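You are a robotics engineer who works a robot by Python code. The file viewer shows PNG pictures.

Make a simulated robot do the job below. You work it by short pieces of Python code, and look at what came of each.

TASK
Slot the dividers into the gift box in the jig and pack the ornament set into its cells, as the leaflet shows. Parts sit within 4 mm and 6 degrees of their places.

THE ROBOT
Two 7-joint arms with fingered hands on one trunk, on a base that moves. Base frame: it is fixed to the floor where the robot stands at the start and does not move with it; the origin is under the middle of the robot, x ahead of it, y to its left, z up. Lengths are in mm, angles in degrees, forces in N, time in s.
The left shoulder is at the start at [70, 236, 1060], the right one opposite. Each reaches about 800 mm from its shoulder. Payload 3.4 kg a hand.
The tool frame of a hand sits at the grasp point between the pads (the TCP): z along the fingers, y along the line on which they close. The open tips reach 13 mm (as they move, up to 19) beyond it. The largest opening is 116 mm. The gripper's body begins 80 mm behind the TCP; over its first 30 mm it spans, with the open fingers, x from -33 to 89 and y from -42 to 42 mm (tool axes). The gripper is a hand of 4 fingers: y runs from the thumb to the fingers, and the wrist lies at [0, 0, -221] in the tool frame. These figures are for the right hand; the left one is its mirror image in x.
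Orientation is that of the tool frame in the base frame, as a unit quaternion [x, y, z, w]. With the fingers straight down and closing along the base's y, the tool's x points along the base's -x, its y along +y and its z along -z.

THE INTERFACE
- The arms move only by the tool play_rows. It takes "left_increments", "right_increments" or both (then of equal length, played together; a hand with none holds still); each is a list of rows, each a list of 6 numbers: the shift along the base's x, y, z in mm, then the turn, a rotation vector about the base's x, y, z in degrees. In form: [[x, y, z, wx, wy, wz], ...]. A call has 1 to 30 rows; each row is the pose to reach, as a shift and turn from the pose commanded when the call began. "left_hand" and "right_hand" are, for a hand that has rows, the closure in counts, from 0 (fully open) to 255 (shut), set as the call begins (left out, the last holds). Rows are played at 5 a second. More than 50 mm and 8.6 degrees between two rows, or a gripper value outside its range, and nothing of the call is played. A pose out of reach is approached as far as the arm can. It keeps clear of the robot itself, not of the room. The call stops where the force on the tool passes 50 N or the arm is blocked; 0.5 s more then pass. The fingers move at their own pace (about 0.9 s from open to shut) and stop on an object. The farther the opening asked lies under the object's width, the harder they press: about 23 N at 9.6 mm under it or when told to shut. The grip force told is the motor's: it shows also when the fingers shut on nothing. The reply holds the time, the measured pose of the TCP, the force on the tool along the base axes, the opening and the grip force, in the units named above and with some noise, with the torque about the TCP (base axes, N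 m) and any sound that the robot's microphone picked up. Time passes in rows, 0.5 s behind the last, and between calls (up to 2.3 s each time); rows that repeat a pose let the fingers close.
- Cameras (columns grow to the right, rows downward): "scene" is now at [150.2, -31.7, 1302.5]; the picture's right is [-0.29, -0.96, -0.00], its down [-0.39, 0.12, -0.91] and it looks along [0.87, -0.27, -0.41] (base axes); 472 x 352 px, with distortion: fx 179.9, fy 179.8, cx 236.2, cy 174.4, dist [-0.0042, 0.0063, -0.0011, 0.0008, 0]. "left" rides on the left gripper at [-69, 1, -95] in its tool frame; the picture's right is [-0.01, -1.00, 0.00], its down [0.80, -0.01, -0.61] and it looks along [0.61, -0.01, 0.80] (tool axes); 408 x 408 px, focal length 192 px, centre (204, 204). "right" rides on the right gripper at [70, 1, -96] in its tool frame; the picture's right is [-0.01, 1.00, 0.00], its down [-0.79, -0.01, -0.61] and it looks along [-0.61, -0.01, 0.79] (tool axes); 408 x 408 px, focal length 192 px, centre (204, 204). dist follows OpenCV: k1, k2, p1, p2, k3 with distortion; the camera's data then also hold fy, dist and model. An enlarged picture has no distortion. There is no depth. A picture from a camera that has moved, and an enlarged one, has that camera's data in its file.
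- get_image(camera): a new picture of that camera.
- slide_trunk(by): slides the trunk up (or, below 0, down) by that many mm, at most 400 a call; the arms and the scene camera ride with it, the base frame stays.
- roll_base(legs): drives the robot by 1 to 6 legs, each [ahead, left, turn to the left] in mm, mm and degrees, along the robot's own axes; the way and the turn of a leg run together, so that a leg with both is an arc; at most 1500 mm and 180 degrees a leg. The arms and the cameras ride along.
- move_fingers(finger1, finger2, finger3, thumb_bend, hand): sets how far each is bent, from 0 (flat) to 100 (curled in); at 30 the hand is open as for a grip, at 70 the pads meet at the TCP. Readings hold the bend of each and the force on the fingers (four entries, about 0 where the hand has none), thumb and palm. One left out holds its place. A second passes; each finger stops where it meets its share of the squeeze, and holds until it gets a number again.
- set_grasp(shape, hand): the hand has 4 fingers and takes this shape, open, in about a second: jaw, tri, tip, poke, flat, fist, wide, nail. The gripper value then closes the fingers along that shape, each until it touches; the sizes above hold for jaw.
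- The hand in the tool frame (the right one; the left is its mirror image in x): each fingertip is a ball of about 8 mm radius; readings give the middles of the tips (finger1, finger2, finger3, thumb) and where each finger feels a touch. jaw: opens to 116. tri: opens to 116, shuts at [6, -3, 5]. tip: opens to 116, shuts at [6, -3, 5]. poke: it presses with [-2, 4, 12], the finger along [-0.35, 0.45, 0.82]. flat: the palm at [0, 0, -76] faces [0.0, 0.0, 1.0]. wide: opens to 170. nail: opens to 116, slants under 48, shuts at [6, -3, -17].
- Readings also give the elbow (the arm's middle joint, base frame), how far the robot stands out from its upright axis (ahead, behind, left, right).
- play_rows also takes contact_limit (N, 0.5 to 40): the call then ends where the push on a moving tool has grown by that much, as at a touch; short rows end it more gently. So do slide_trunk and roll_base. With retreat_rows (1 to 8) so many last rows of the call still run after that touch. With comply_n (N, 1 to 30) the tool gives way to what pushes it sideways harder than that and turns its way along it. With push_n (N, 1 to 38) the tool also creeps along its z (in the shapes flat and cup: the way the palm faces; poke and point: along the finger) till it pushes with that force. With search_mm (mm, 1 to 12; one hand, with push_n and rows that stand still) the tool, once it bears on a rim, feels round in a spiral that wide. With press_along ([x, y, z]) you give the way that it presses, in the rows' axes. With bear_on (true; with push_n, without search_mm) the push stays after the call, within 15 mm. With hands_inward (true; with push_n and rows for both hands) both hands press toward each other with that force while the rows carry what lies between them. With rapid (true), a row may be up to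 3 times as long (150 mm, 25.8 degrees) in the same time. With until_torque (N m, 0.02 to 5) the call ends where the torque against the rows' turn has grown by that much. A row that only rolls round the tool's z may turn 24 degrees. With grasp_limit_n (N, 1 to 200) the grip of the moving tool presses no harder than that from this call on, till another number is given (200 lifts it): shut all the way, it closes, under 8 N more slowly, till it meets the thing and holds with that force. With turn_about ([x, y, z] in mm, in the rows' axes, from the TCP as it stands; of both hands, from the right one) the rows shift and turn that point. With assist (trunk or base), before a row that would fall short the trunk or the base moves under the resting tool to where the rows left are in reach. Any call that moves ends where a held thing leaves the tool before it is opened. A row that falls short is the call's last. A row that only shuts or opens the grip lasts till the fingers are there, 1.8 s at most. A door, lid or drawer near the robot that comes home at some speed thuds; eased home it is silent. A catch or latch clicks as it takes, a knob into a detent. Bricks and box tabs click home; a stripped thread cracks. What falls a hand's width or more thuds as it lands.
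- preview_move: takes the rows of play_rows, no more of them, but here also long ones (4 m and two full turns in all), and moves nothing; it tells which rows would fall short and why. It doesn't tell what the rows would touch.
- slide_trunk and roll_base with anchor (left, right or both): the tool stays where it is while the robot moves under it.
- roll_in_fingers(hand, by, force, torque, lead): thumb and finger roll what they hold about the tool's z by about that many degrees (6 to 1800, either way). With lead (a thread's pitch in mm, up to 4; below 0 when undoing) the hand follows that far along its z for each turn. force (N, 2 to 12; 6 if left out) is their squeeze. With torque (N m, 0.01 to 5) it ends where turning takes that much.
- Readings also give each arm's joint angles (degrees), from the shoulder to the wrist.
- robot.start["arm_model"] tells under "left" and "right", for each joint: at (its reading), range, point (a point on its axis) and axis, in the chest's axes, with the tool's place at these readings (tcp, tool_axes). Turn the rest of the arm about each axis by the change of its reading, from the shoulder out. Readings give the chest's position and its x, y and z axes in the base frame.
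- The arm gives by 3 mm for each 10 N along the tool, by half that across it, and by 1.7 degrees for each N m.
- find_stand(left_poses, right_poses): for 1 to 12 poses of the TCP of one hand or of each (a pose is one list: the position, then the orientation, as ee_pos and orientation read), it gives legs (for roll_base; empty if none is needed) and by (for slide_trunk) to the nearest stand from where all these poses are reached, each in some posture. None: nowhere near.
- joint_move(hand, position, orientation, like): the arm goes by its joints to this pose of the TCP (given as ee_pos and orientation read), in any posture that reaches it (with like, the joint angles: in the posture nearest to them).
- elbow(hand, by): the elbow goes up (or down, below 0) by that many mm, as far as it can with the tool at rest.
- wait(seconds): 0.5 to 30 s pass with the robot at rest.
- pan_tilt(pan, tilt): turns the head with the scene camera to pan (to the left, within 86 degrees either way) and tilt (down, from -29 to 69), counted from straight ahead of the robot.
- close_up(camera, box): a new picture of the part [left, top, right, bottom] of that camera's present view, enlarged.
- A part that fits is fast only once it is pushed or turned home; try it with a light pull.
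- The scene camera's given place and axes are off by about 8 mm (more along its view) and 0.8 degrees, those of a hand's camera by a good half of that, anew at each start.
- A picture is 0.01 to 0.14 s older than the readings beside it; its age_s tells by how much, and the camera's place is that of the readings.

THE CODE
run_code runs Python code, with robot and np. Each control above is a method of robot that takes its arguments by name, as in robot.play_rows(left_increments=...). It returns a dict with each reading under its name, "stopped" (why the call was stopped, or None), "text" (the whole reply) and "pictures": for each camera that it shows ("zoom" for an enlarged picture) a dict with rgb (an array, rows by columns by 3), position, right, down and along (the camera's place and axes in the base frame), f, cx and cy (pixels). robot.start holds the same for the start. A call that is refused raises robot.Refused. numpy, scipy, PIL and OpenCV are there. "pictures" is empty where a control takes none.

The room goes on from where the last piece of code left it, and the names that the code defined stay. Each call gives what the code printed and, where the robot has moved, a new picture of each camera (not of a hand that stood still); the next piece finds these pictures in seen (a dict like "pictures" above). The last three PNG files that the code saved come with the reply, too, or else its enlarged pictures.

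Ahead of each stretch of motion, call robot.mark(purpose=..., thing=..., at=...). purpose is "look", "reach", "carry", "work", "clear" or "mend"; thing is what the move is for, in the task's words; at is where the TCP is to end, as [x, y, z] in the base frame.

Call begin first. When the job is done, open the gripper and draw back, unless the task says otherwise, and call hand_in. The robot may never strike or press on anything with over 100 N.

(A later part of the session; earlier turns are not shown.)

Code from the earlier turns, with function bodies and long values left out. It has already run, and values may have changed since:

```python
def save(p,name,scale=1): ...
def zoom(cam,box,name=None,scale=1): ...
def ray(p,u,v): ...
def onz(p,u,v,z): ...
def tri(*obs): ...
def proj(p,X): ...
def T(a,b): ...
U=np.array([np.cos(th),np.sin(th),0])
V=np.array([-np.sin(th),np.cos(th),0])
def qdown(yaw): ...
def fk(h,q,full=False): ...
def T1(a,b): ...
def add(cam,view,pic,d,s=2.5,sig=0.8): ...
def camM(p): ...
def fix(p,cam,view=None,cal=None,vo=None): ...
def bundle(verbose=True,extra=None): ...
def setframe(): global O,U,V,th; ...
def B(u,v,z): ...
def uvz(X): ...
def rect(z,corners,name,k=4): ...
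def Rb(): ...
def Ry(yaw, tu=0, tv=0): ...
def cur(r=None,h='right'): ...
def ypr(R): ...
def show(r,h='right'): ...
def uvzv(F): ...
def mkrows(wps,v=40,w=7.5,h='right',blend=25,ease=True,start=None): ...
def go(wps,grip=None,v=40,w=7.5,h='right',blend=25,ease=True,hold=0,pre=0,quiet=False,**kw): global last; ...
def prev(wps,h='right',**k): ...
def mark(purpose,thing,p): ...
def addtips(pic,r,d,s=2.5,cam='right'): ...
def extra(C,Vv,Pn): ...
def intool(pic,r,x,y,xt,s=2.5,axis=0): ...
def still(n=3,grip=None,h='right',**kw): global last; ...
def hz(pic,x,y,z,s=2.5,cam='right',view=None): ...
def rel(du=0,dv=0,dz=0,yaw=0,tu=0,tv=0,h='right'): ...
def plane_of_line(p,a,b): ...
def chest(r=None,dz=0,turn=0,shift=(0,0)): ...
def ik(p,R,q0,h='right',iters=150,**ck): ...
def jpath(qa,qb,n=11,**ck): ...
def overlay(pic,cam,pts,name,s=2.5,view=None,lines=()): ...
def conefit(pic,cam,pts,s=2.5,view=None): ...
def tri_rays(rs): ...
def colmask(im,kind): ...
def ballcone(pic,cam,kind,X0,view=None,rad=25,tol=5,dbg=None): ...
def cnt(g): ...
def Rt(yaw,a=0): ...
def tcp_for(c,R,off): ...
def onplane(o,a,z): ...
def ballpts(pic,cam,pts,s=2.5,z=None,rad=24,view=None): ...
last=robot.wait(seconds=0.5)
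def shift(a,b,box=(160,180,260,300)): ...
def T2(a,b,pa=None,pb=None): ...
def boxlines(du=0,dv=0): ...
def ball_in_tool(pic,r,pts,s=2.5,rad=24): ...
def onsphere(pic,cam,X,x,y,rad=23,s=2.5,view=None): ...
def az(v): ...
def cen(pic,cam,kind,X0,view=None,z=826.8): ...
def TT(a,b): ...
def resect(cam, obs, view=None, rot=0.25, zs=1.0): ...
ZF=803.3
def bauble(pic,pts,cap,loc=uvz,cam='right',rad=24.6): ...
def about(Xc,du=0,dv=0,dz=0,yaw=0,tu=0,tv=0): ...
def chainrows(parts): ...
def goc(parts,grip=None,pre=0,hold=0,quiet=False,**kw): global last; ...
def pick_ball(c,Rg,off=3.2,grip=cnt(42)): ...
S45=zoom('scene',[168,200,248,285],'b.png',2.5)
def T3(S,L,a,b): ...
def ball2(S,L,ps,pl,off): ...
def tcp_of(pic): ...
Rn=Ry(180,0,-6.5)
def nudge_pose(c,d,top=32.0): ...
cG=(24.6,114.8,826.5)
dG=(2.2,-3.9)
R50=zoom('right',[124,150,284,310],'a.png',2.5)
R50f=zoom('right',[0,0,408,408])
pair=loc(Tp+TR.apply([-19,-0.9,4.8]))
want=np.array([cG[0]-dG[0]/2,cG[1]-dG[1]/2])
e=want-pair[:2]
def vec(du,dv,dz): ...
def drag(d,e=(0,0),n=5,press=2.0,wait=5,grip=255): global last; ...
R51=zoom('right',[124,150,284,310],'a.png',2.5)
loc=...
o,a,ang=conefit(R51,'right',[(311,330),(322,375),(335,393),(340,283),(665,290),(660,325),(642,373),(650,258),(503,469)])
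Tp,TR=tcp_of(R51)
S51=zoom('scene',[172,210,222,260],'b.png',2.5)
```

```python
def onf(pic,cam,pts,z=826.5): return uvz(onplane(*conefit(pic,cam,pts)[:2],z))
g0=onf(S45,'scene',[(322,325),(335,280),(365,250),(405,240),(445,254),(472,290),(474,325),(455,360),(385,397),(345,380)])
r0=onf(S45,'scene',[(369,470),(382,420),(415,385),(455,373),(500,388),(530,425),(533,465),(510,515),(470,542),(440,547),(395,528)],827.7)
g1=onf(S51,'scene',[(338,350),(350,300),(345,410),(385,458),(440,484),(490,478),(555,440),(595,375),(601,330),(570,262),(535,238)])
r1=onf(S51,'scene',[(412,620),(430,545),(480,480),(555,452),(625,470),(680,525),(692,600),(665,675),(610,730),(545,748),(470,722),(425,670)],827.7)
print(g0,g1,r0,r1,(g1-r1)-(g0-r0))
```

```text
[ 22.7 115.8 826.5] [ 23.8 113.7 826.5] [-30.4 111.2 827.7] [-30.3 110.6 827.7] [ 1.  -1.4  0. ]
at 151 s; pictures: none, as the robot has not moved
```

```python
def drag(d,e=(0,0),n=4,press=2.5,wait=0):
    global last
    rows=[vec(e[0],e[1],0)]*wait+[vec(e[0]+d[0]*k/n,e[1]+d[1]*k/n,0) for k in range(1,n+1)]+[vec(e[0]+d[0],e[1]+d[1],0)]
    last=robot.play_rows(right_increments=rows,push_n=press,press_along=[0,0,-1]); show(last)
drag((2.2,-4.2))
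S52=zoom('scene',[172,210,222,260],'b.png',2.5)
```

```text
t 152.5 uvz [ 47.4 105.4 867.5] yaw,tu,tv [-180.     0.    -6.3] F [-0.4  0.2  3.4] M [ 36.  78. -20.] gap 0.0 grip 9.7 stop: None
   tips [[18.6, 6.7, 4.8], [-18.9, 4.3, 4.8], [-19.0, -7.0, 4.4], [18.3, -5.2, 3.6]] ff [0.1, 0.0, 0.1, 0.1, 0.1, 0.0] q [96.0, 50.0, -115.0, 113.0, -102.0, 70.0, -0.0] elb [ -16.7 -176.5 1198.4]
    ["right joints allow a turn about the tool's z of: [170.0, -170.0]"]
at 153 s; pictures: scene, right, b.png
```

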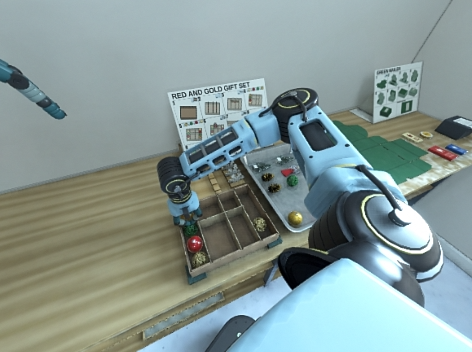

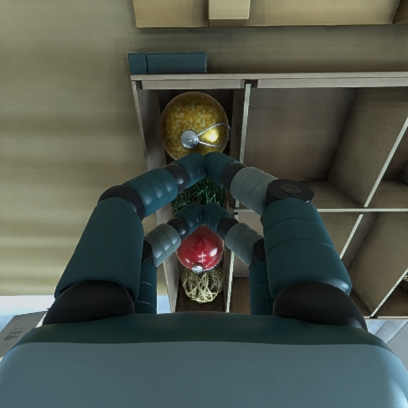

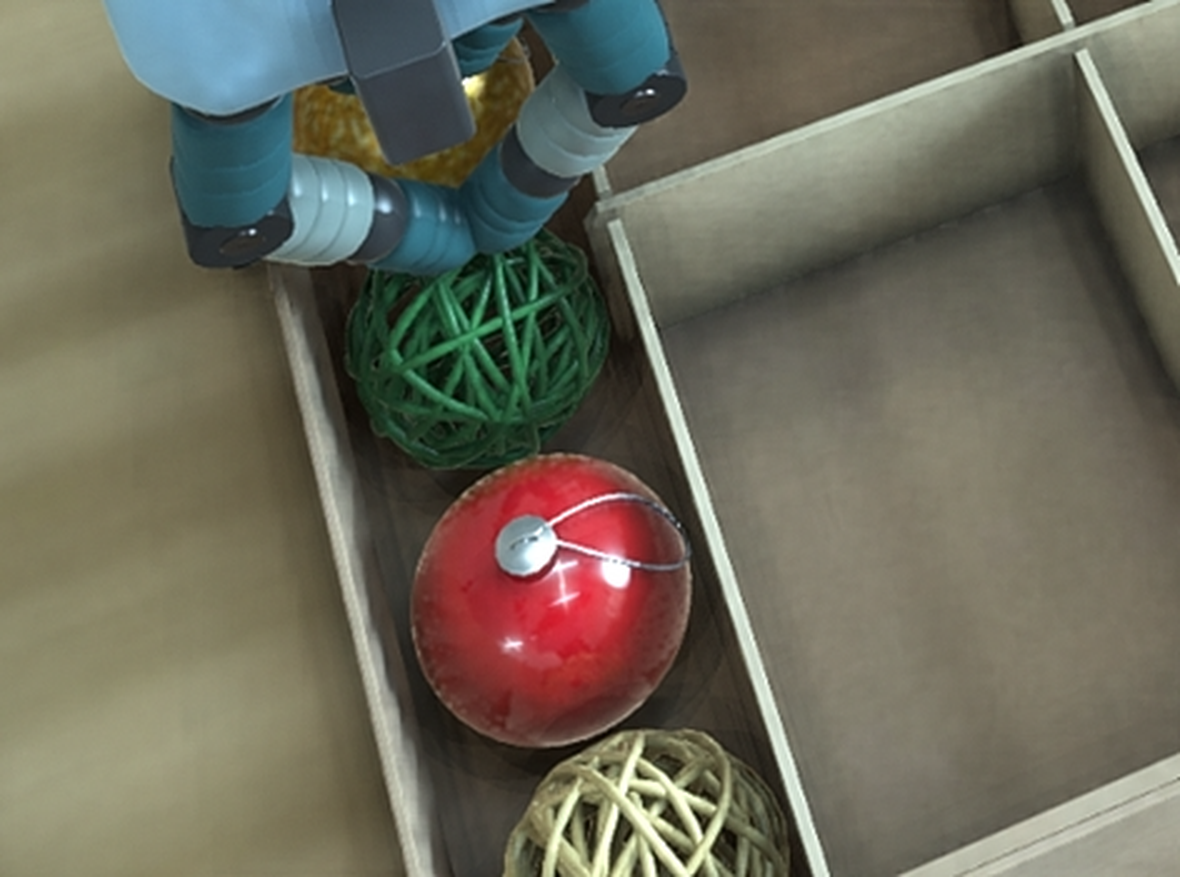

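```python
g2=onf(S52,'scene',[(345,345),(362,290),(352,385),(385,438),(440,469),(490,465),(560,428),(600,370),(610,325),(585,260),(550,232)]); print('green now',np.array([24.8,114.8,0])+g2-g0+(r0-r1)*0.5)
cRd=(-29.5,110.5,827.7); dR=(2.0,-0.6); t=nudge_pose(cRd,dR,top=36.5)
mark('mend','red bauble',t)
p=uvz(cur()[0])
go([((p[0],p[1],p[2]+11),None),((t[0],t[1],880),Rn),((t[0],t[1],t[2]+3),None)],v=14,w=3,blend=4,quiet=True)
last=robot.play_rows(right_increments=[[0.]*6]*6,push_n=1.5,press_along=[0,0,-1]); show(last)
S53=zoom('scene',[172,222,222,272],'b.png',2.5)
R53=zoom('right',[124,130,284,290],'a.png',2.5)
```

```text
green now [ 27.7 110.9   0. ]
t 156.4 uvz [-11.1 112.7 873. ] yaw,tu,tv [-180.    -0.2   -6.4] F [-0.7 -0.2  1.1] M [-19.  47.  10.] gap 0.0 grip 9.9 stop: None
   tips [[18.6, 6.7, 4.8], [-18.9, 4.0, 4.2], [-19.0, -7.0, 4.4], [18.3, -5.2, 3.6]] ff [0.1, 0.0, 0.0, 0.0, 0.0, 0.0] q [96.0, 50.0, -115.0, 124.0, -106.0, 72.0, 12.0] elb [ -20.7 -174.6 1193.7]
    ["right joints allow a turn about the tool's z of: [160.0, -180.0]", 'right_mean force: [0.19, 0.06, 1.81]']
at 156 s; pictures: scene, right, b.png, a.png
```

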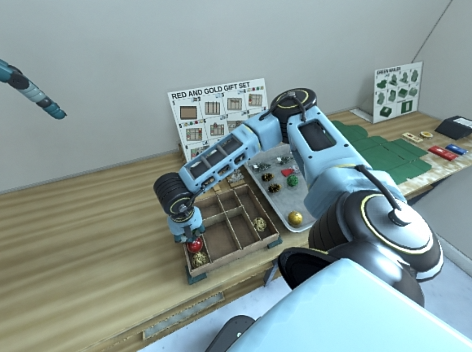

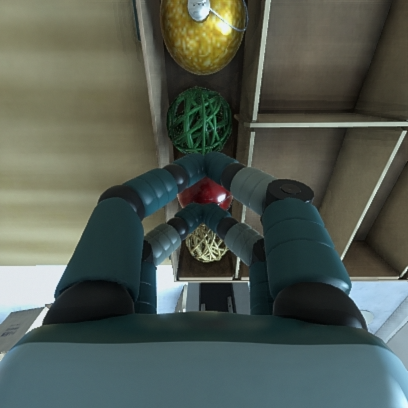

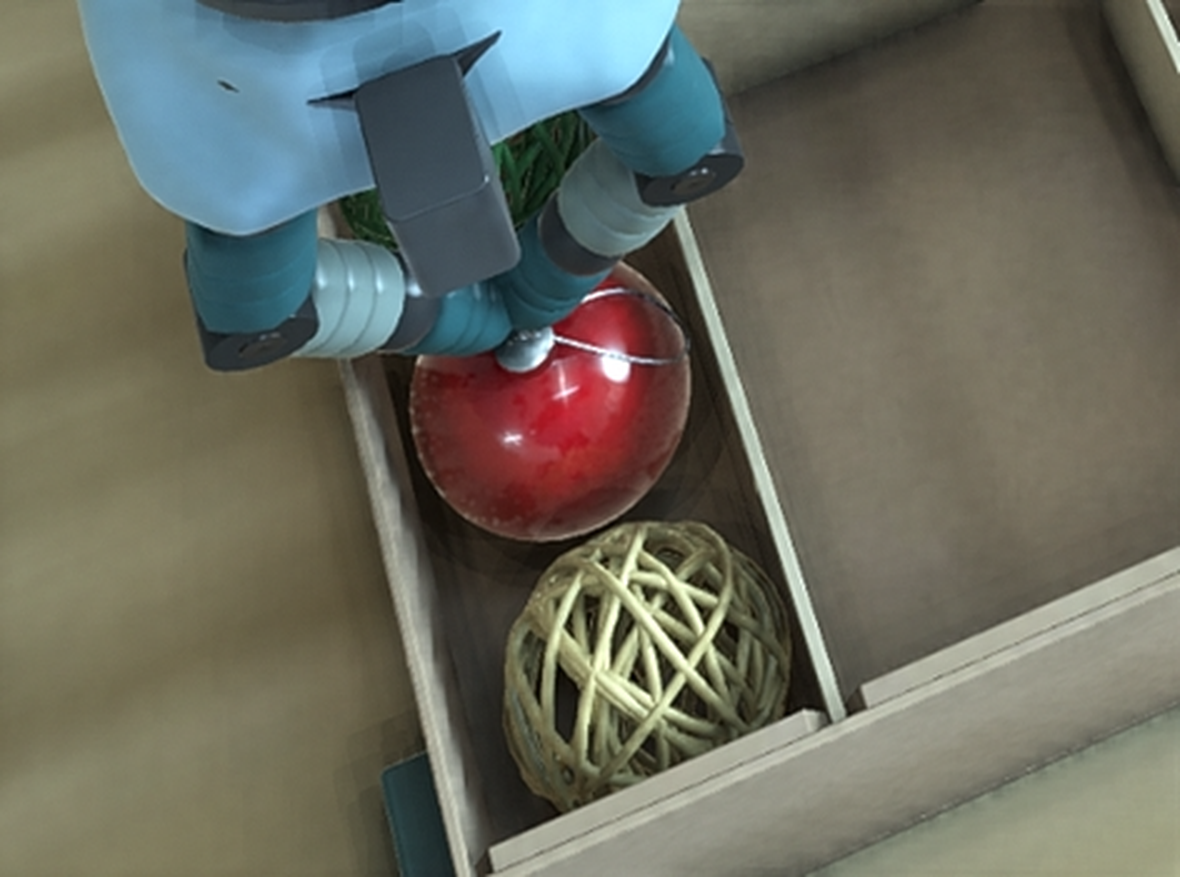

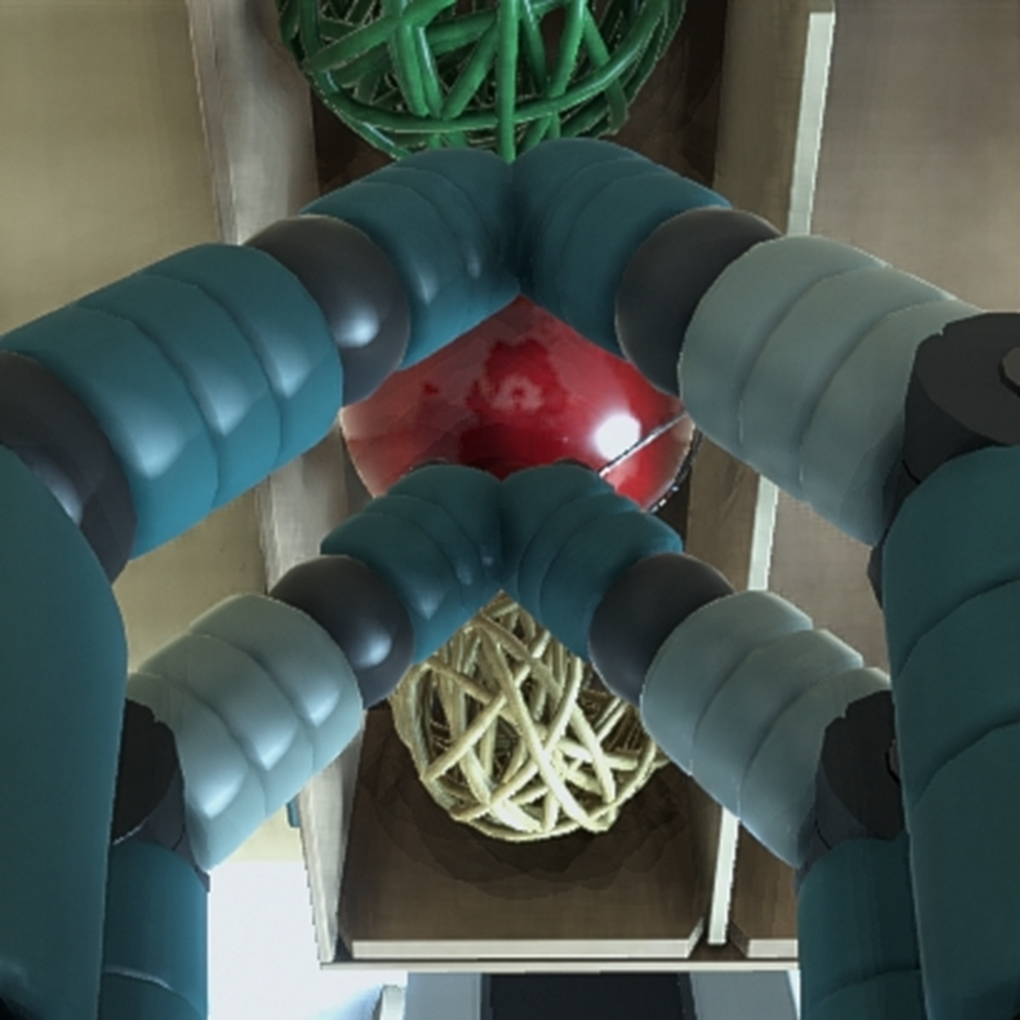

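```python
drag((4.2,-1.2),press=2.0)
S54=zoom('scene',[172,222,222,272],'b.png',2.5)
print(shift(S53,S54,box=(160,150,285,225)),shift(S53,S54,box=(200,215,320,320)))
```

```text
t 157.6 uvz [ -5.8 111.8 872.1] yaw,tu,tv [179.9  -0.3  -6.7] F [ 0.3 -0.5  2.5] M [ 18.  65. -10.] gap 0.0 grip 10.0 stop: None
   tips [[18.6, 6.7, 4.8], [-18.9, 4.0, 4.2], [-19.0, -7.0, 4.4], [18.3, -5.2, 3.6]] ff [0.0, 0.1, 0.1, 0.2, 0.0, 0.0] q [96.0, 50.0, -115.0, 124.0, -106.0, 72.0, 11.0] elb [ -20.7 -174.6 1193.7]
    ["right joints allow a turn about the tool's z of: [160.0, -180.0]"]
((0.30534951062622895, -4.228388946441214), 0.7690028694661458) ((-0.08687871908531264, 0.08694451266557479), 0.997191809117794)
at 158 s; pictures: scene, right, b.png
```

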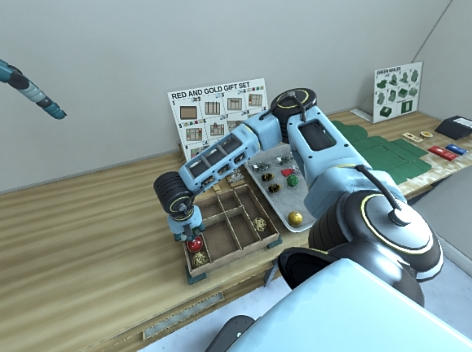

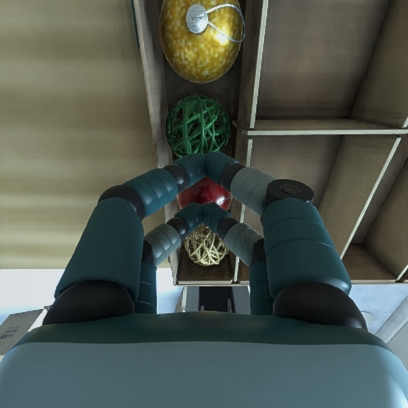

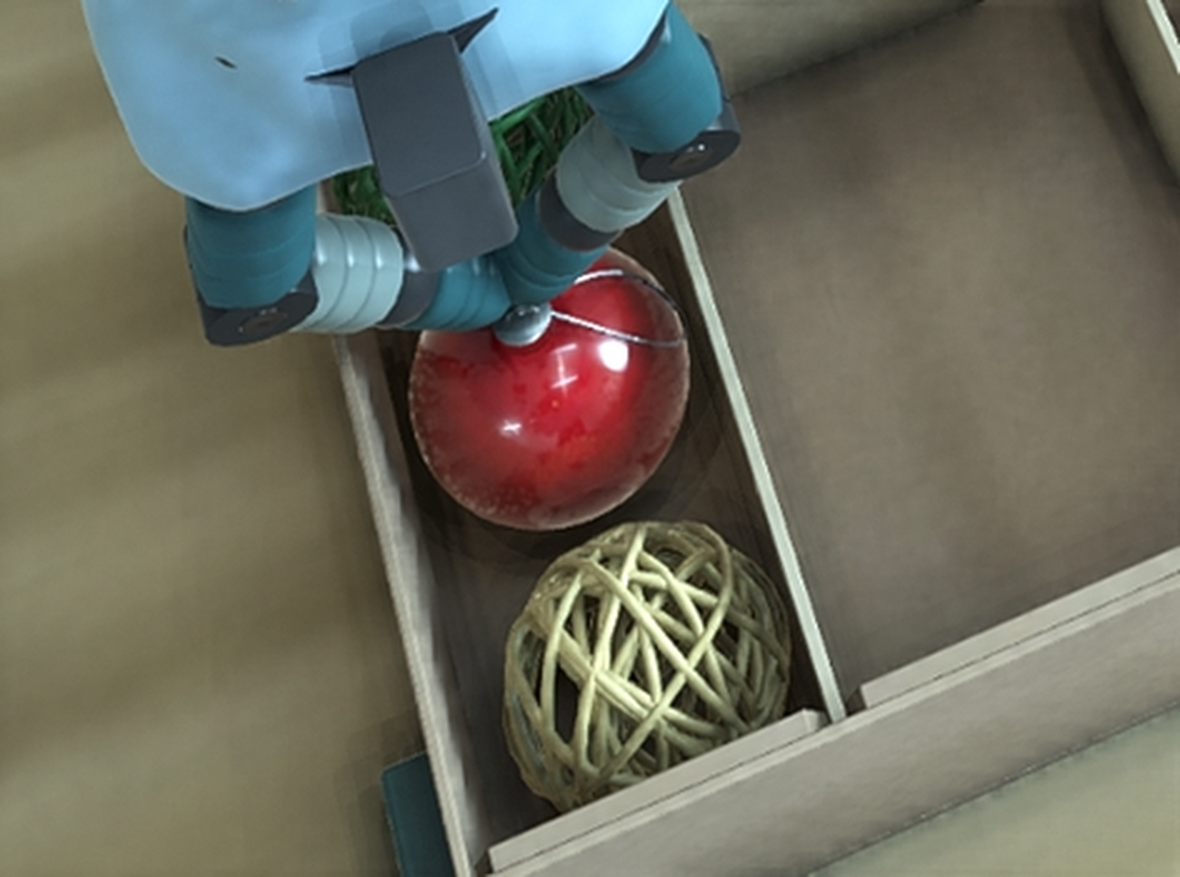

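```python
cS=(-81.3,107.8,826.5); dS=(0.9,3.0); t=nudge_pose(cS,dS,top=34.5)
mark('mend','straw ball',t)
p=uvz(cur()[0])
go([((p[0],p[1],p[2]+9),None),((t[0],t[1],880),Rn),((t[0],t[1],t[2]+2),None)],v=14,w=3,blend=4,quiet=True)
last=robot.play_rows(right_increments=[[0.]*6]*6,push_n=2,press_along=[0,0,-1]); show(last)
S55=zoom('scene',[172,222,222,272],'a.png',2.5)
if last['right_force'][2]>0.9:
    drag((2*dS[0],2*dS[1]),press=2.0)
    S56=zoom('scene',[172,222,222,272],'b.png',2.5)
```

```text
t 161.3 uvz [-63.2 106.8 866.5] yaw,tu,tv [179.9   0.1  -6.3] F [-0.6 -0.9  0.2] M [-25.  26. -30.] gap 0.0 grip 10.6 stop: None
   tips [[18.6, 6.7, 4.8], [-18.9, 4.0, 4.2], [-19.0, -7.0, 4.4], [18.3, -5.2, 3.6]] ff [0.0, 0.0, 0.0, 0.0, 0.0, 0.1] q [93.0, 49.0, -115.0, 133.0, -111.0, 74.0, 22.0] elb [ -17.8 -171.4 1186.5]
    ["right joints allow a turn about the tool's z of: [160.0, -200.0]", 'right_mean force: [-0.06, 0.0, -0.04]']
at 161 s; pictures: scene, right, a.png
```

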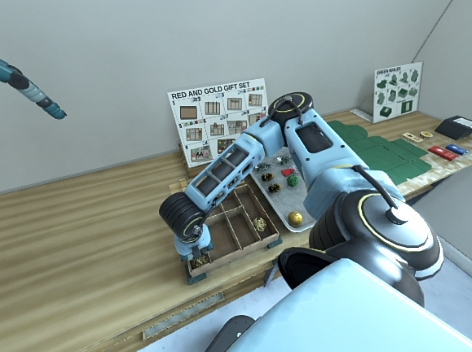

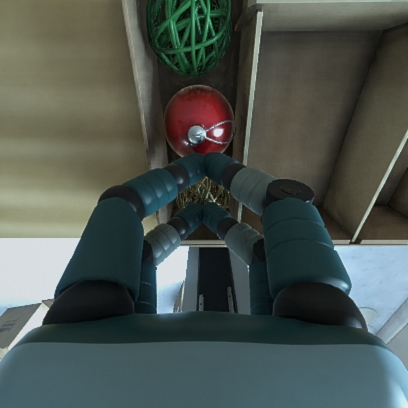

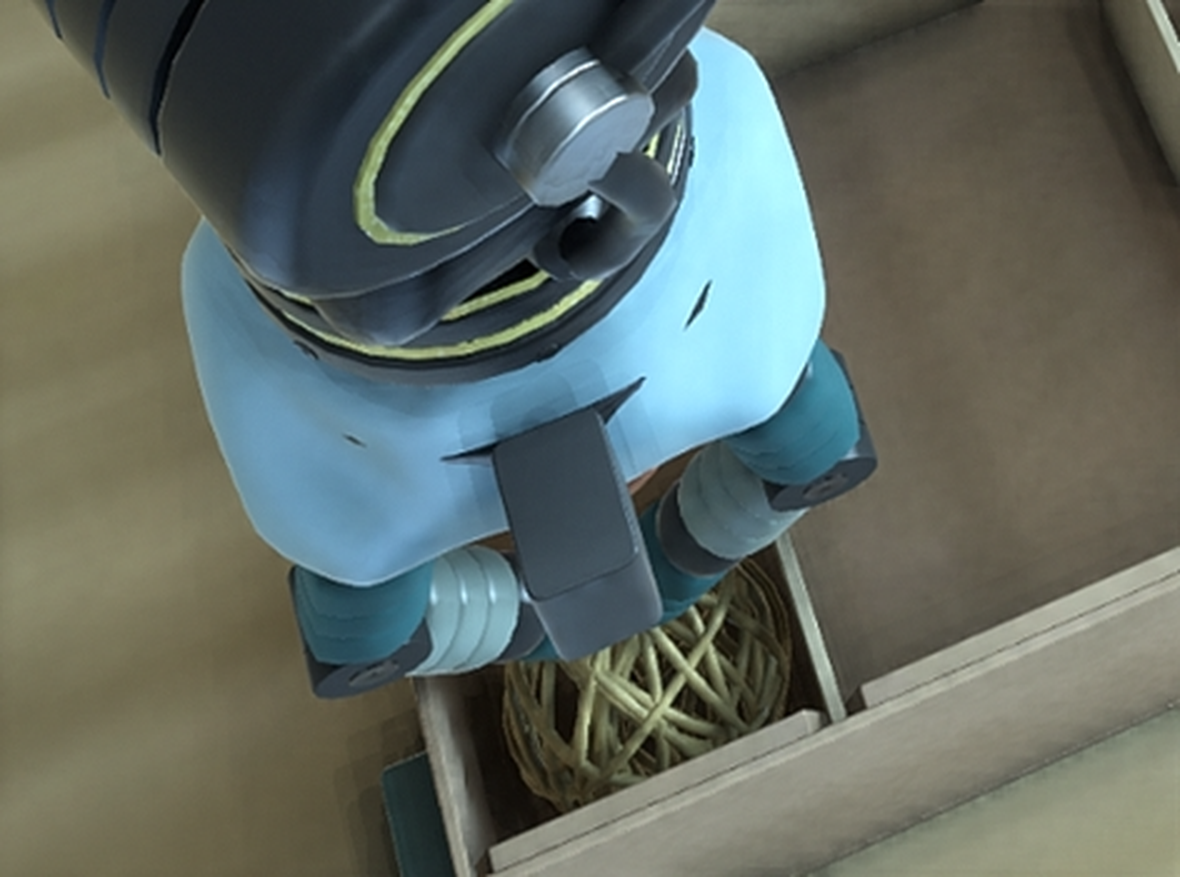

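```python
show(last)
still(3,push_n=2,press_along=[0,0,-1])
```

```text
t 161.3 uvz [-63.2 106.8 866.5] yaw,tu,tv [179.9   0.1  -6.3] F [-0.6 -0.9  0.2] M [-25.  26. -30.] gap 0.0 grip 10.6 stop: None
   tips [[18.6, 6.7, 4.8], [-18.9, 4.0, 4.2], [-19.0, -7.0, 4.4], [18.3, -5.2, 3.6]] ff [0.0, 0.0, 0.0, 0.0, 0.0, 0.1] q [93.0, 49.0, -115.0, 133.0, -111.0, 74.0, 22.0] elb [ -17.8 -171.4 1186.5]
    ["right joints allow a turn about the tool's z of: [160.0, -200.0]", 'right_mean force: [-0.06, 0.0, -0.04]']
t 162.2 uvz [-64.7 107.7 865.6] yaw,tu,tv [179.9   0.1  -6.3] F [0.1 0.7 3.9] M [32. 47.  0.] gap 0.0 grip 9.9 stop: None
   tips [[18.6, 6.7, 4.8], [-18.9, 4.0, 4.2], [-19.0, -7.0, 4.4], [18.3, -5.2, 3.6]] ff [0.1, 0.0, 0.0, 0.0, 0.0, 0.1] q [93.0, 49.0, -115.0, 133.0, -111.0, 74.0, 22.0] elb [ -13.9 -172.1 1188.4]
    ["right joints allow a turn about the tool's z of: [160.0, -200.0]", 'right_mean force: [-0.01, -0.13, 1.33]']
at 162 s; pictures: scene
```

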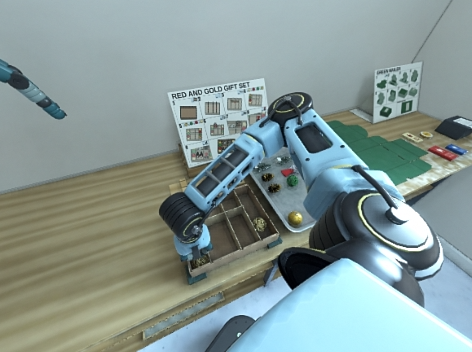

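```python
drag((2.4,5.6),press=2.0)
go([(rel(dz=16)[0],None)],v=12)
L1=zoom('left',[235,90,315,170],'a.png',2.5/1)
S1_=zoom('scene',[170,200,260,290],'b.png',2.5)
Rp=robot.get_image(camera='right')['pictures']['right']; save(Rp,'c.png',2.5)
print(L1['rgb'].shape,S1_['rgb'].shape)
```

```text
t 163.4 uvz [-62.8 112.1 865.6] yaw,tu,tv [-179.7    0.1   -6.2] F [ 0.8 -0.7  4.3] M [-74. 118.  20.] gap 0.0 grip 9.4 stop: None
   tips [[18.6, 6.7, 4.8], [-18.9, 4.0, 4.2], [-19.0, -7.0, 4.4], [18.3, -5.2, 3.6]] ff [0.0, 0.0, 0.0, 0.0, 0.0, 0.0] q [93.0, 48.0, -115.0, 132.0, -110.0, 74.0, 22.0] elb [ -17.5 -167.2 1188.2]
    ["right joints allow a turn about the tool's z of: [160.0, -200.0]"]
t 164.4 uvz [-61.3 113.3 881.4] yaw,tu,tv [-180.     0.1   -6.2] F [0.7 0.1 0. ] M [  8. -39.  30.] gap 0.0 grip 10.1 stop: None
   tips [[18.6, 6.7, 4.8], [-18.9, 4.0, 4.2], [-19.0, -7.0, 4.4], [18.3, -5.2, 3.6]] ff [0.1, 0.0, 0.0, 0.0, 0.0, 0.0] q [95.0, 48.0, -113.0, 133.0, -108.0, 76.0, 22.0] elb [ -15.1 -168.5 1192.8]
    ["right joints allow a turn about the tool's z of: [150.0, -200.0]"]
(408, 408, 3) (351, 472, 3)
at 165 s; pictures: scene, right, a.png, b.png, c.png
```

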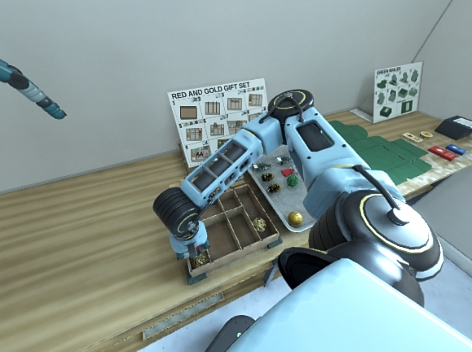

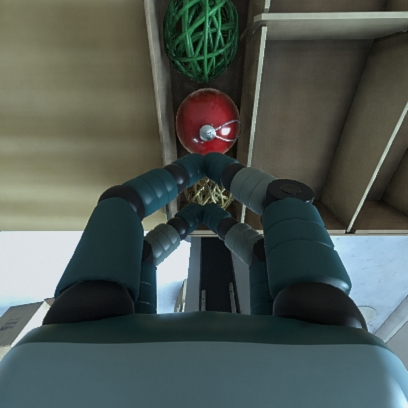

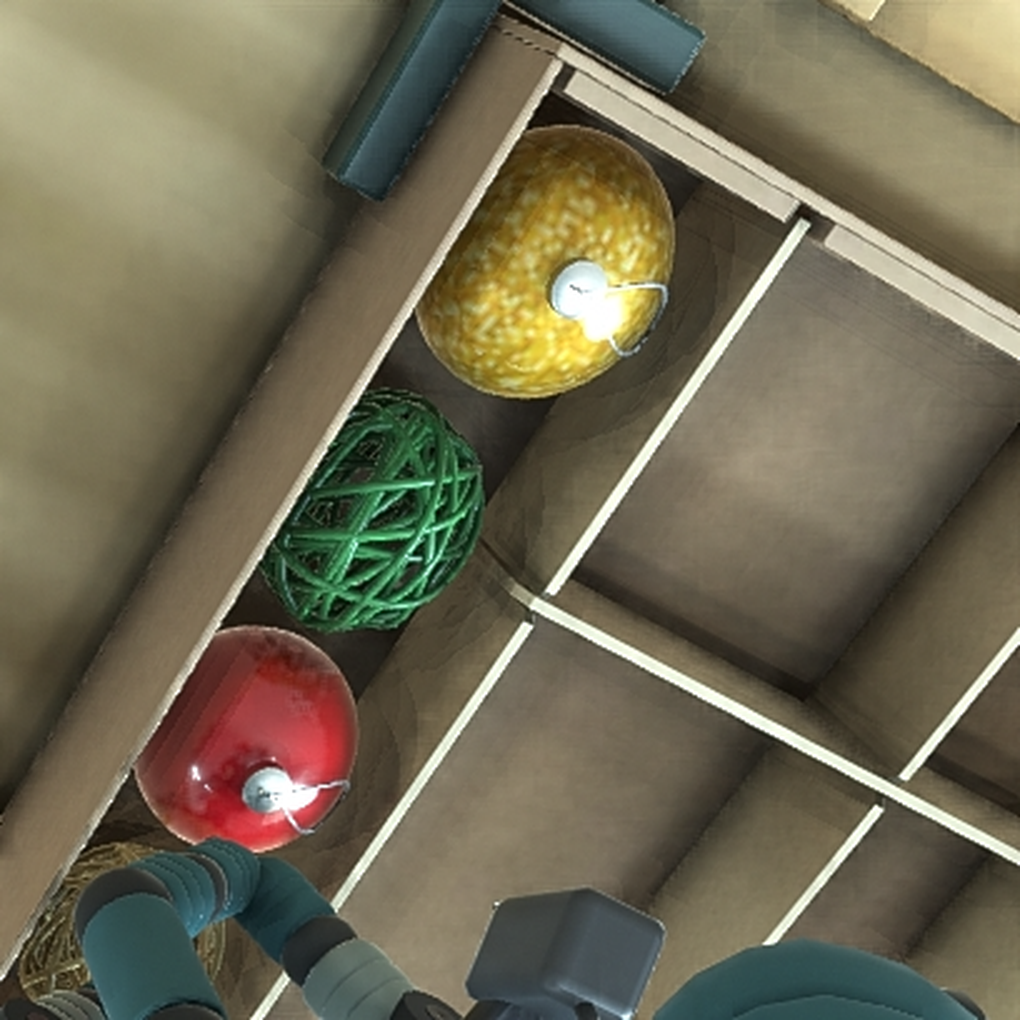

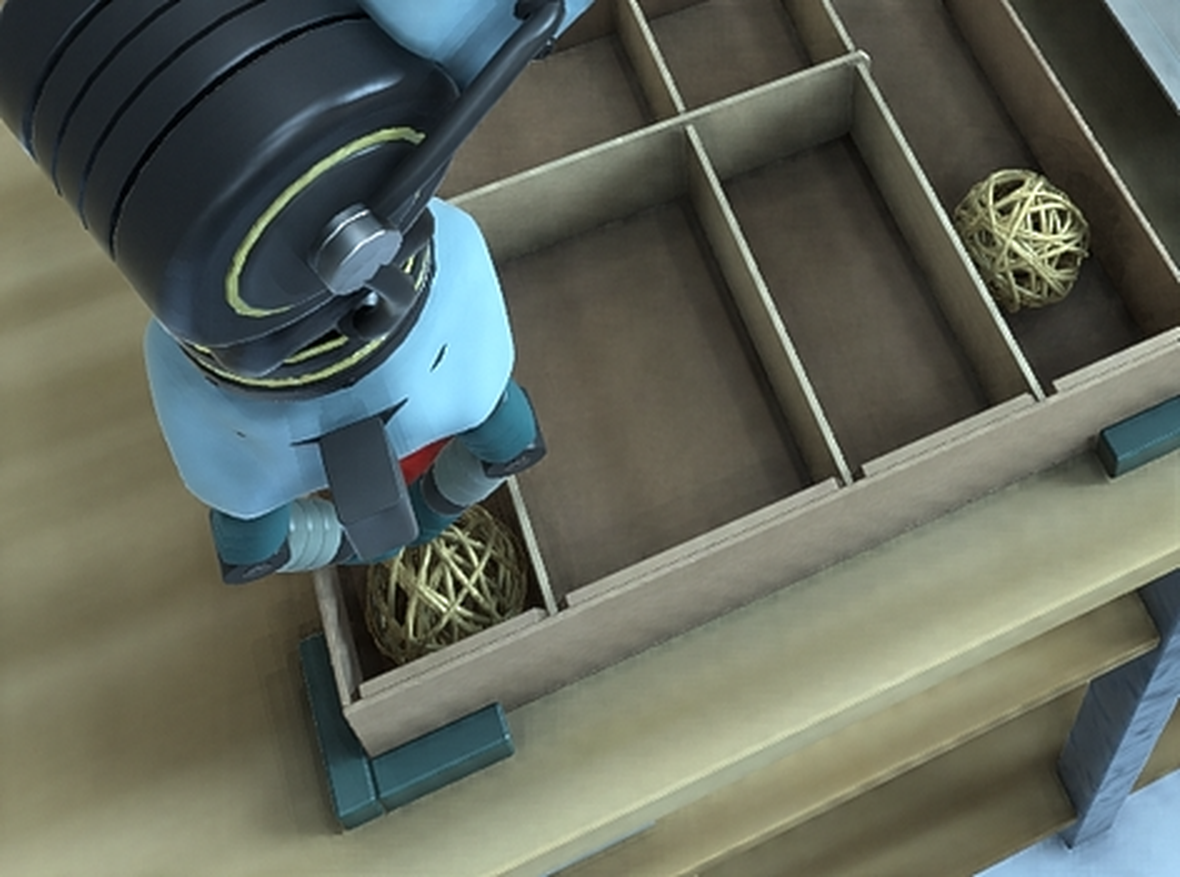

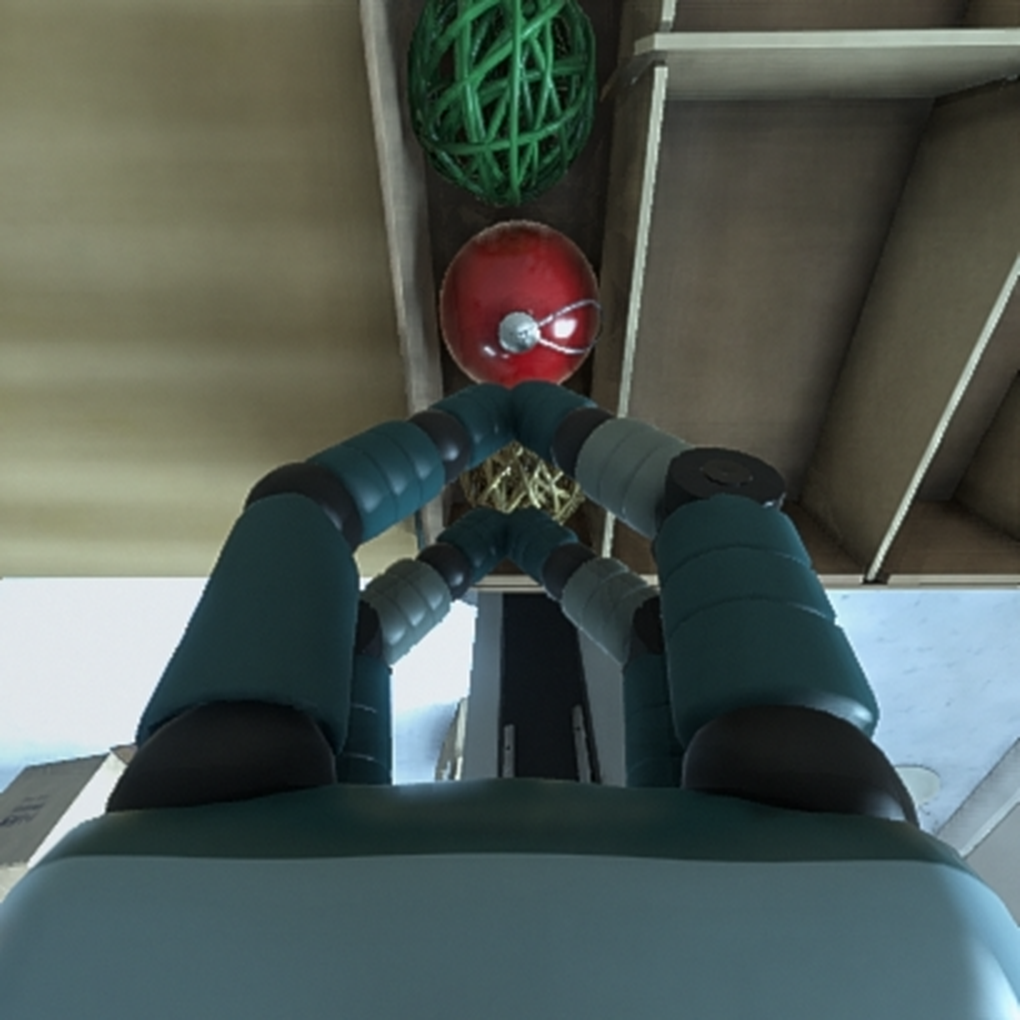

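```python
loc=resect('scene',[(S1_,345,711,(-113.2,141.5,855.2)),(S1_,688,118,(29.3,-13.7,853.8)),(S1_,857,58,(29.3,-80.6,853.8)),(S1_,548,596,(None,80.7,853.8)),(S1_,515,492,(None,80.7,853.8)),(S1_,843,468,(None,-13.7,853.8)),(S1_,1030,380,(None,-80.6,853.8))])
o,a,ang=conefit(S1_,'scene',[(527,585),(520,548),(500,522),(480,507),(367,590),(367,620),(380,648),(398,665),(525,605)])
X=onplane(o,a,827.4); print('straw L',loc(X),np.linalg.norm(X-o)*np.sin(ang))
o,a,ang=conefit(S1_,'scene',[(955,215),(975,184),(1010,169),(1045,175),(1075,200),(1090,238),(1080,275),(1055,302),(1025,310),(1000,304)])
X=onplane(o,a,827.4); print('straw R',loc(X),np.linalg.norm(X-o)*np.sin(ang))
# hand cam
locR=resect('right',[(Rp,660,43,(29.3,80.7,853.8)),(Rp,1000,38,(29.3,None,853.8)),(Rp,625,400,(None,80.7,853.8)),(Rp,608,550,(None,80.7,853.8)),(Rp,873,575,(None,-13.7,853.8)),(Rp,1010,280,(None,-13.7,853.8)),(Rp,361,10,(None,141.5,855.2)),(Rp,408,410,(None,141.5,855.2)),(Rp,800,590,(-113.2,None,855.2))])
bauble(Rp,[(441,305),(452,258),(480,231),(520,221),(560,232),(588,262),(600,305),(592,345),(570,372),(452,355)],(520,332),locR)
o,a,ang=conefit(Rp,'right',[(409,80),(414,35),(425,5),(415,125),(440,175),(475,199),(510,206),(550,188),(580,150),(597,80),(592,30)])
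X=onplane(o,a,827.4); print('green',locR(X),np.linalg.norm(X-o)*np.sin(ang), locR(o+a*24.1/np.sin(ang)))
```

```text
box offset [-1.82, 0.52, -2.25, 0.08, -0.03, -0.17] rms 0.91
straw L [-83.1 107.8 829.5] 24.138023710413954
straw R [ -47.7 -108.9  829.8] 23.899851819892362
box offset [-0.92, 2.95, -0.52, 0.1, 0.12, 0.26] rms 1.35
ball [-25.3 109.8 826.7] | on floor [-25.2 109.8 827.9] | cap leans toward +u -1.1, +v 0.1 deg
green [ 26.6 113.8 827.8] 23.689350314529644 [ 27.1 113.8 825. ]
at 165 s; pictures: none, as the robot has not moved
```

```python
Za=zoom('right',[135,0,275,140],'a.png',2.5)
Zb=zoom('right',[155,140,265,250],'b.png',2.5)
Zc=zoom('left',[225,130,285,190],'c.png',2.5)
```

```text
at 165 s; pictures: a.png, b.png, c.png
```

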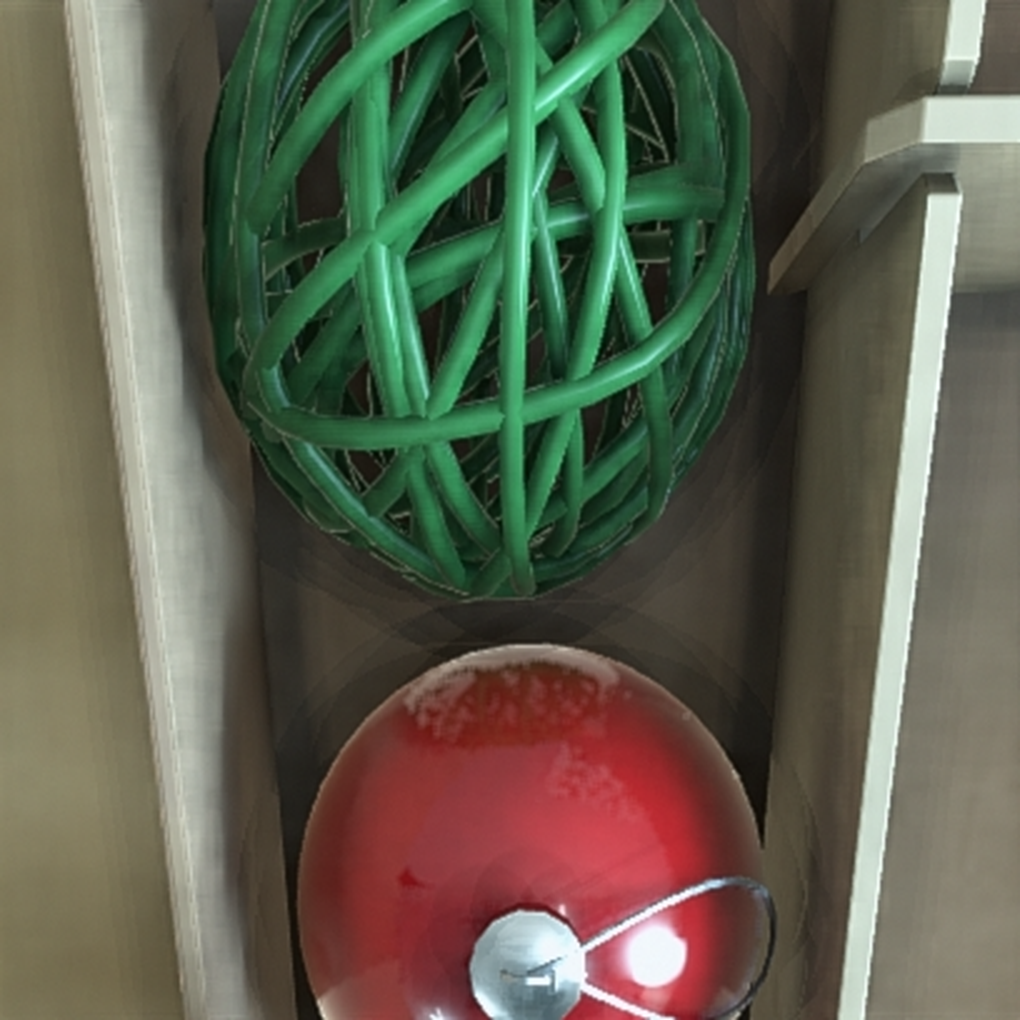

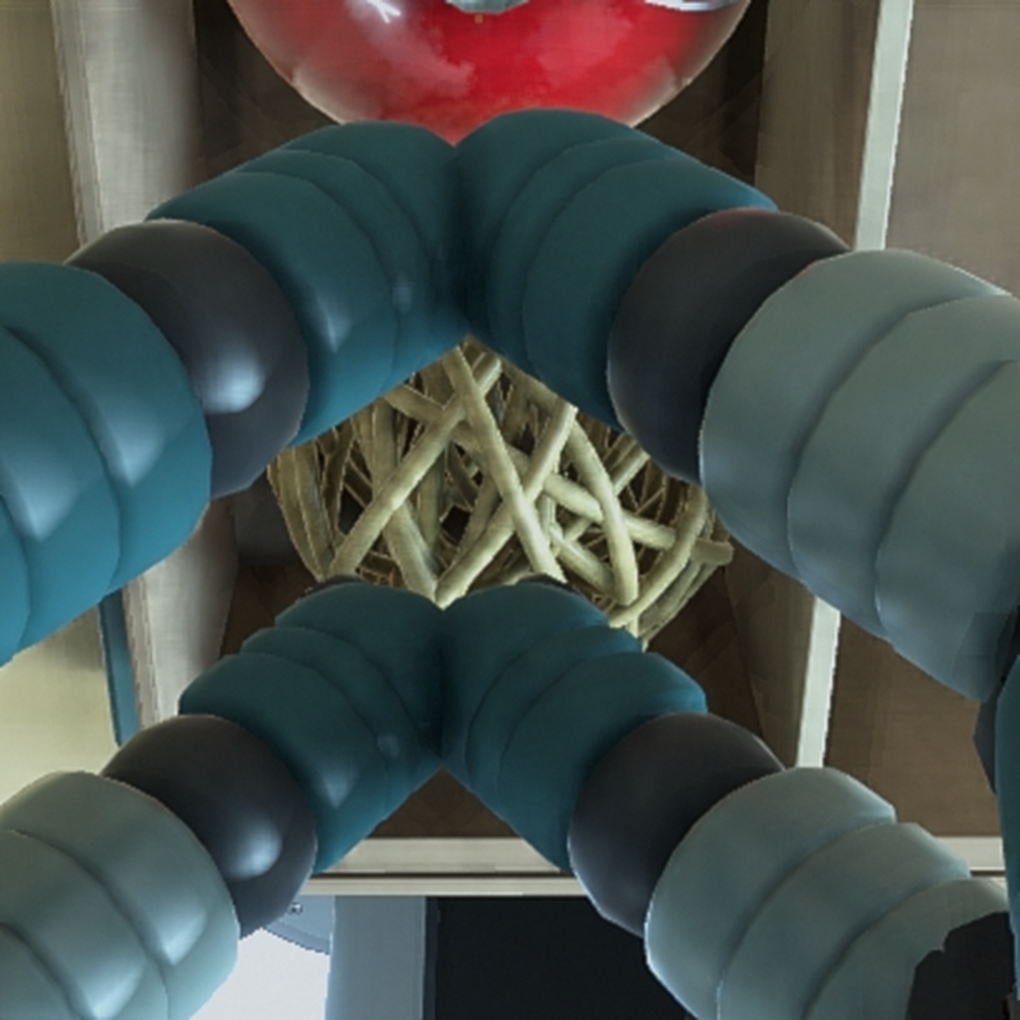

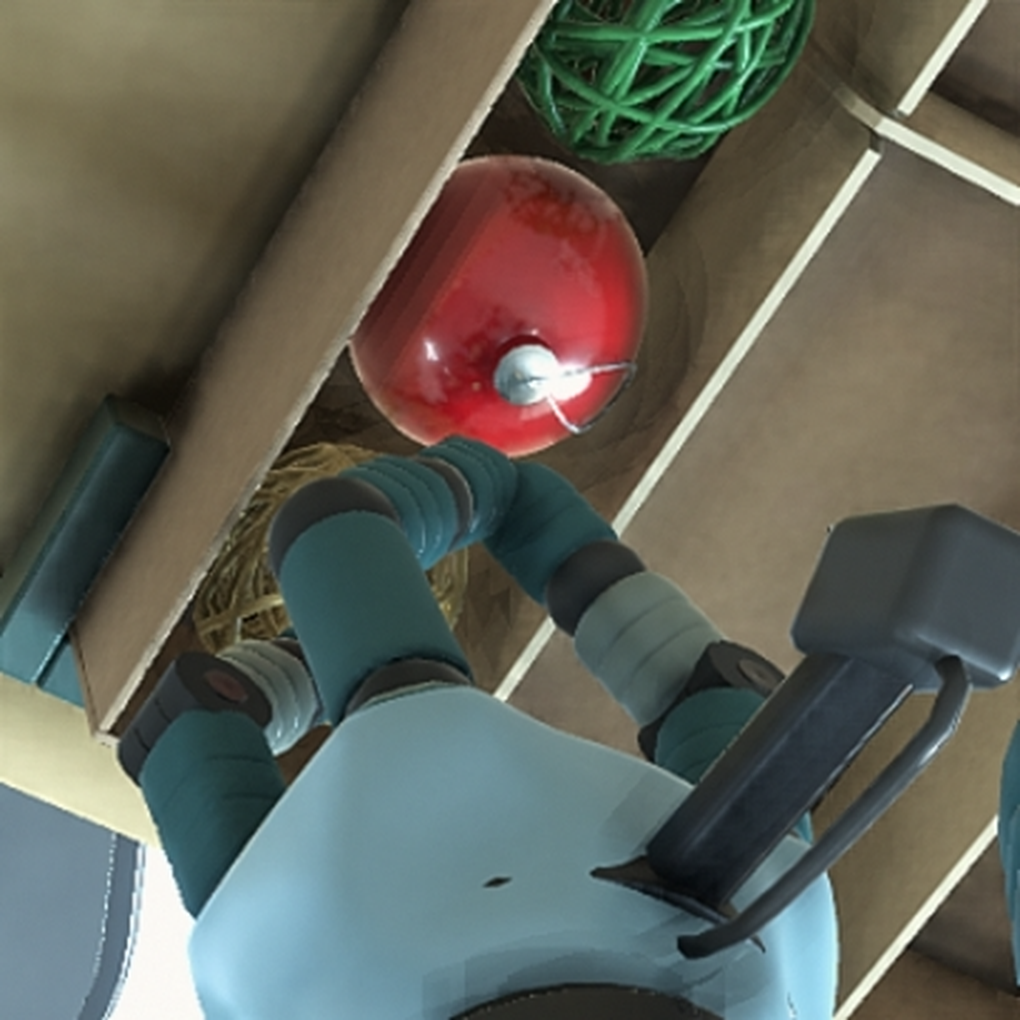

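```python
def H(p,x,y,z,cam='right'): return np.round(hz(p,x,y,z,cam=cam),1)
print('wall top inner',H(Za,88,0,855.2),H(Za,205,1020,855.2),H(Zb,160,700,855.2),H(Zb,80,30,855.2))
print('wall top outer',H(Za,67,0,855.2),H(Za,187,1020,855.2))
print('wall floor',H(Za,216,20,803.3),H(Za,252,460,803.3),H(Za,279,800,803.3),H(Zb,237,540,803.3),H(Zb,196,30,803.3))
print('div floor',H(Za,803,330,803.3),H(Za,790,500,803.3),H(Za,768,790,803.3),H(Zb,766,30,803.3))
print('div top left',H(Za,928,197,853.8),H(Za,838,1020,853.8),H(Zb,880,10,853.8),H(Zb,798,760,853.8))
print('div top right',H(Za,960,197,853.8),H(Za,863,1020,853.8))
print('cross top',H(Za,990,96,853.8),H(Za,990,142,853.8), 'liner',H(Zb,500,838,854.2),H(Zb,500,896,855.2))
for nm,P_,pts in [('green',Za,[(204,240),(208,150),(225,75),(255,3),(215,350),(250,440),(320,525),(420,580),(490,598),(560,585),(650,525),(720,420),(752,300),(750,130),(735,65),(700,3)]),('red',Za,[(298,900),(312,820),(360,735),(440,668),(530,644),(620,665),(700,725),(750,810),(318,1015),(745,1010)]),('straw',Zb,[(268,475),(290,525),(318,578),(645,645),(690,600),(722,545)])]:
    o,a,ang=conefit(P_,'right',pts); X=onplane(o,a,827.5); print(nm,np.round(uvz(X),1),round(np.linalg.norm(X-o)*np.sin(ang),1),np.round(uvz(o+a*24.2/np.sin(ang)),1))
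```

```text
wall top inner [ 34.8 142.6 855.2] [-31.7 142.6 855.2] [-92.5 142.1 855.2] [-33.8 142.5 855.2]
wall top outer [ 34.8 144.  855.2] [-31.7 144.2 855.2]
wall floor [ 48.  142.  803.3] [ 14.5 142.  803.3] [-18.  142.  803.3] [-105.2  141.9  803.3] [-46.2 141.9 803.3]
div floor [ 24.8  84.7 803.3] [ 10.5  84.6 803.3] [-17.4  84.5 803.3] [-46.6  84.5 803.3]
div top left [ 24.6  84.6 853.8] [-32.4  84.5 853.8] [-33.1  84.5 853.8] [-100.3   84.3  853.8]
div top right [ 24.6  82.4 853.8] [-32.4  82.2 853.8]
cross top [ 29.8  81.1 853.8] [ 27.5  80.7 853.8] liner [-109.   111.7  854.2] [-115.3  111.7  855.2]
green [ 25.3 117.  827.5] 23.9 [ 25.7 117.  825.3]
red [-27.5 112.5 827.5] 24.7 [-27.  112.5 830.8]
straw [-80.9 110.5 827.5] 23.5 [-83.5 110.4 822.4]
at 165 s; pictures: none, as the robot has not moved
```

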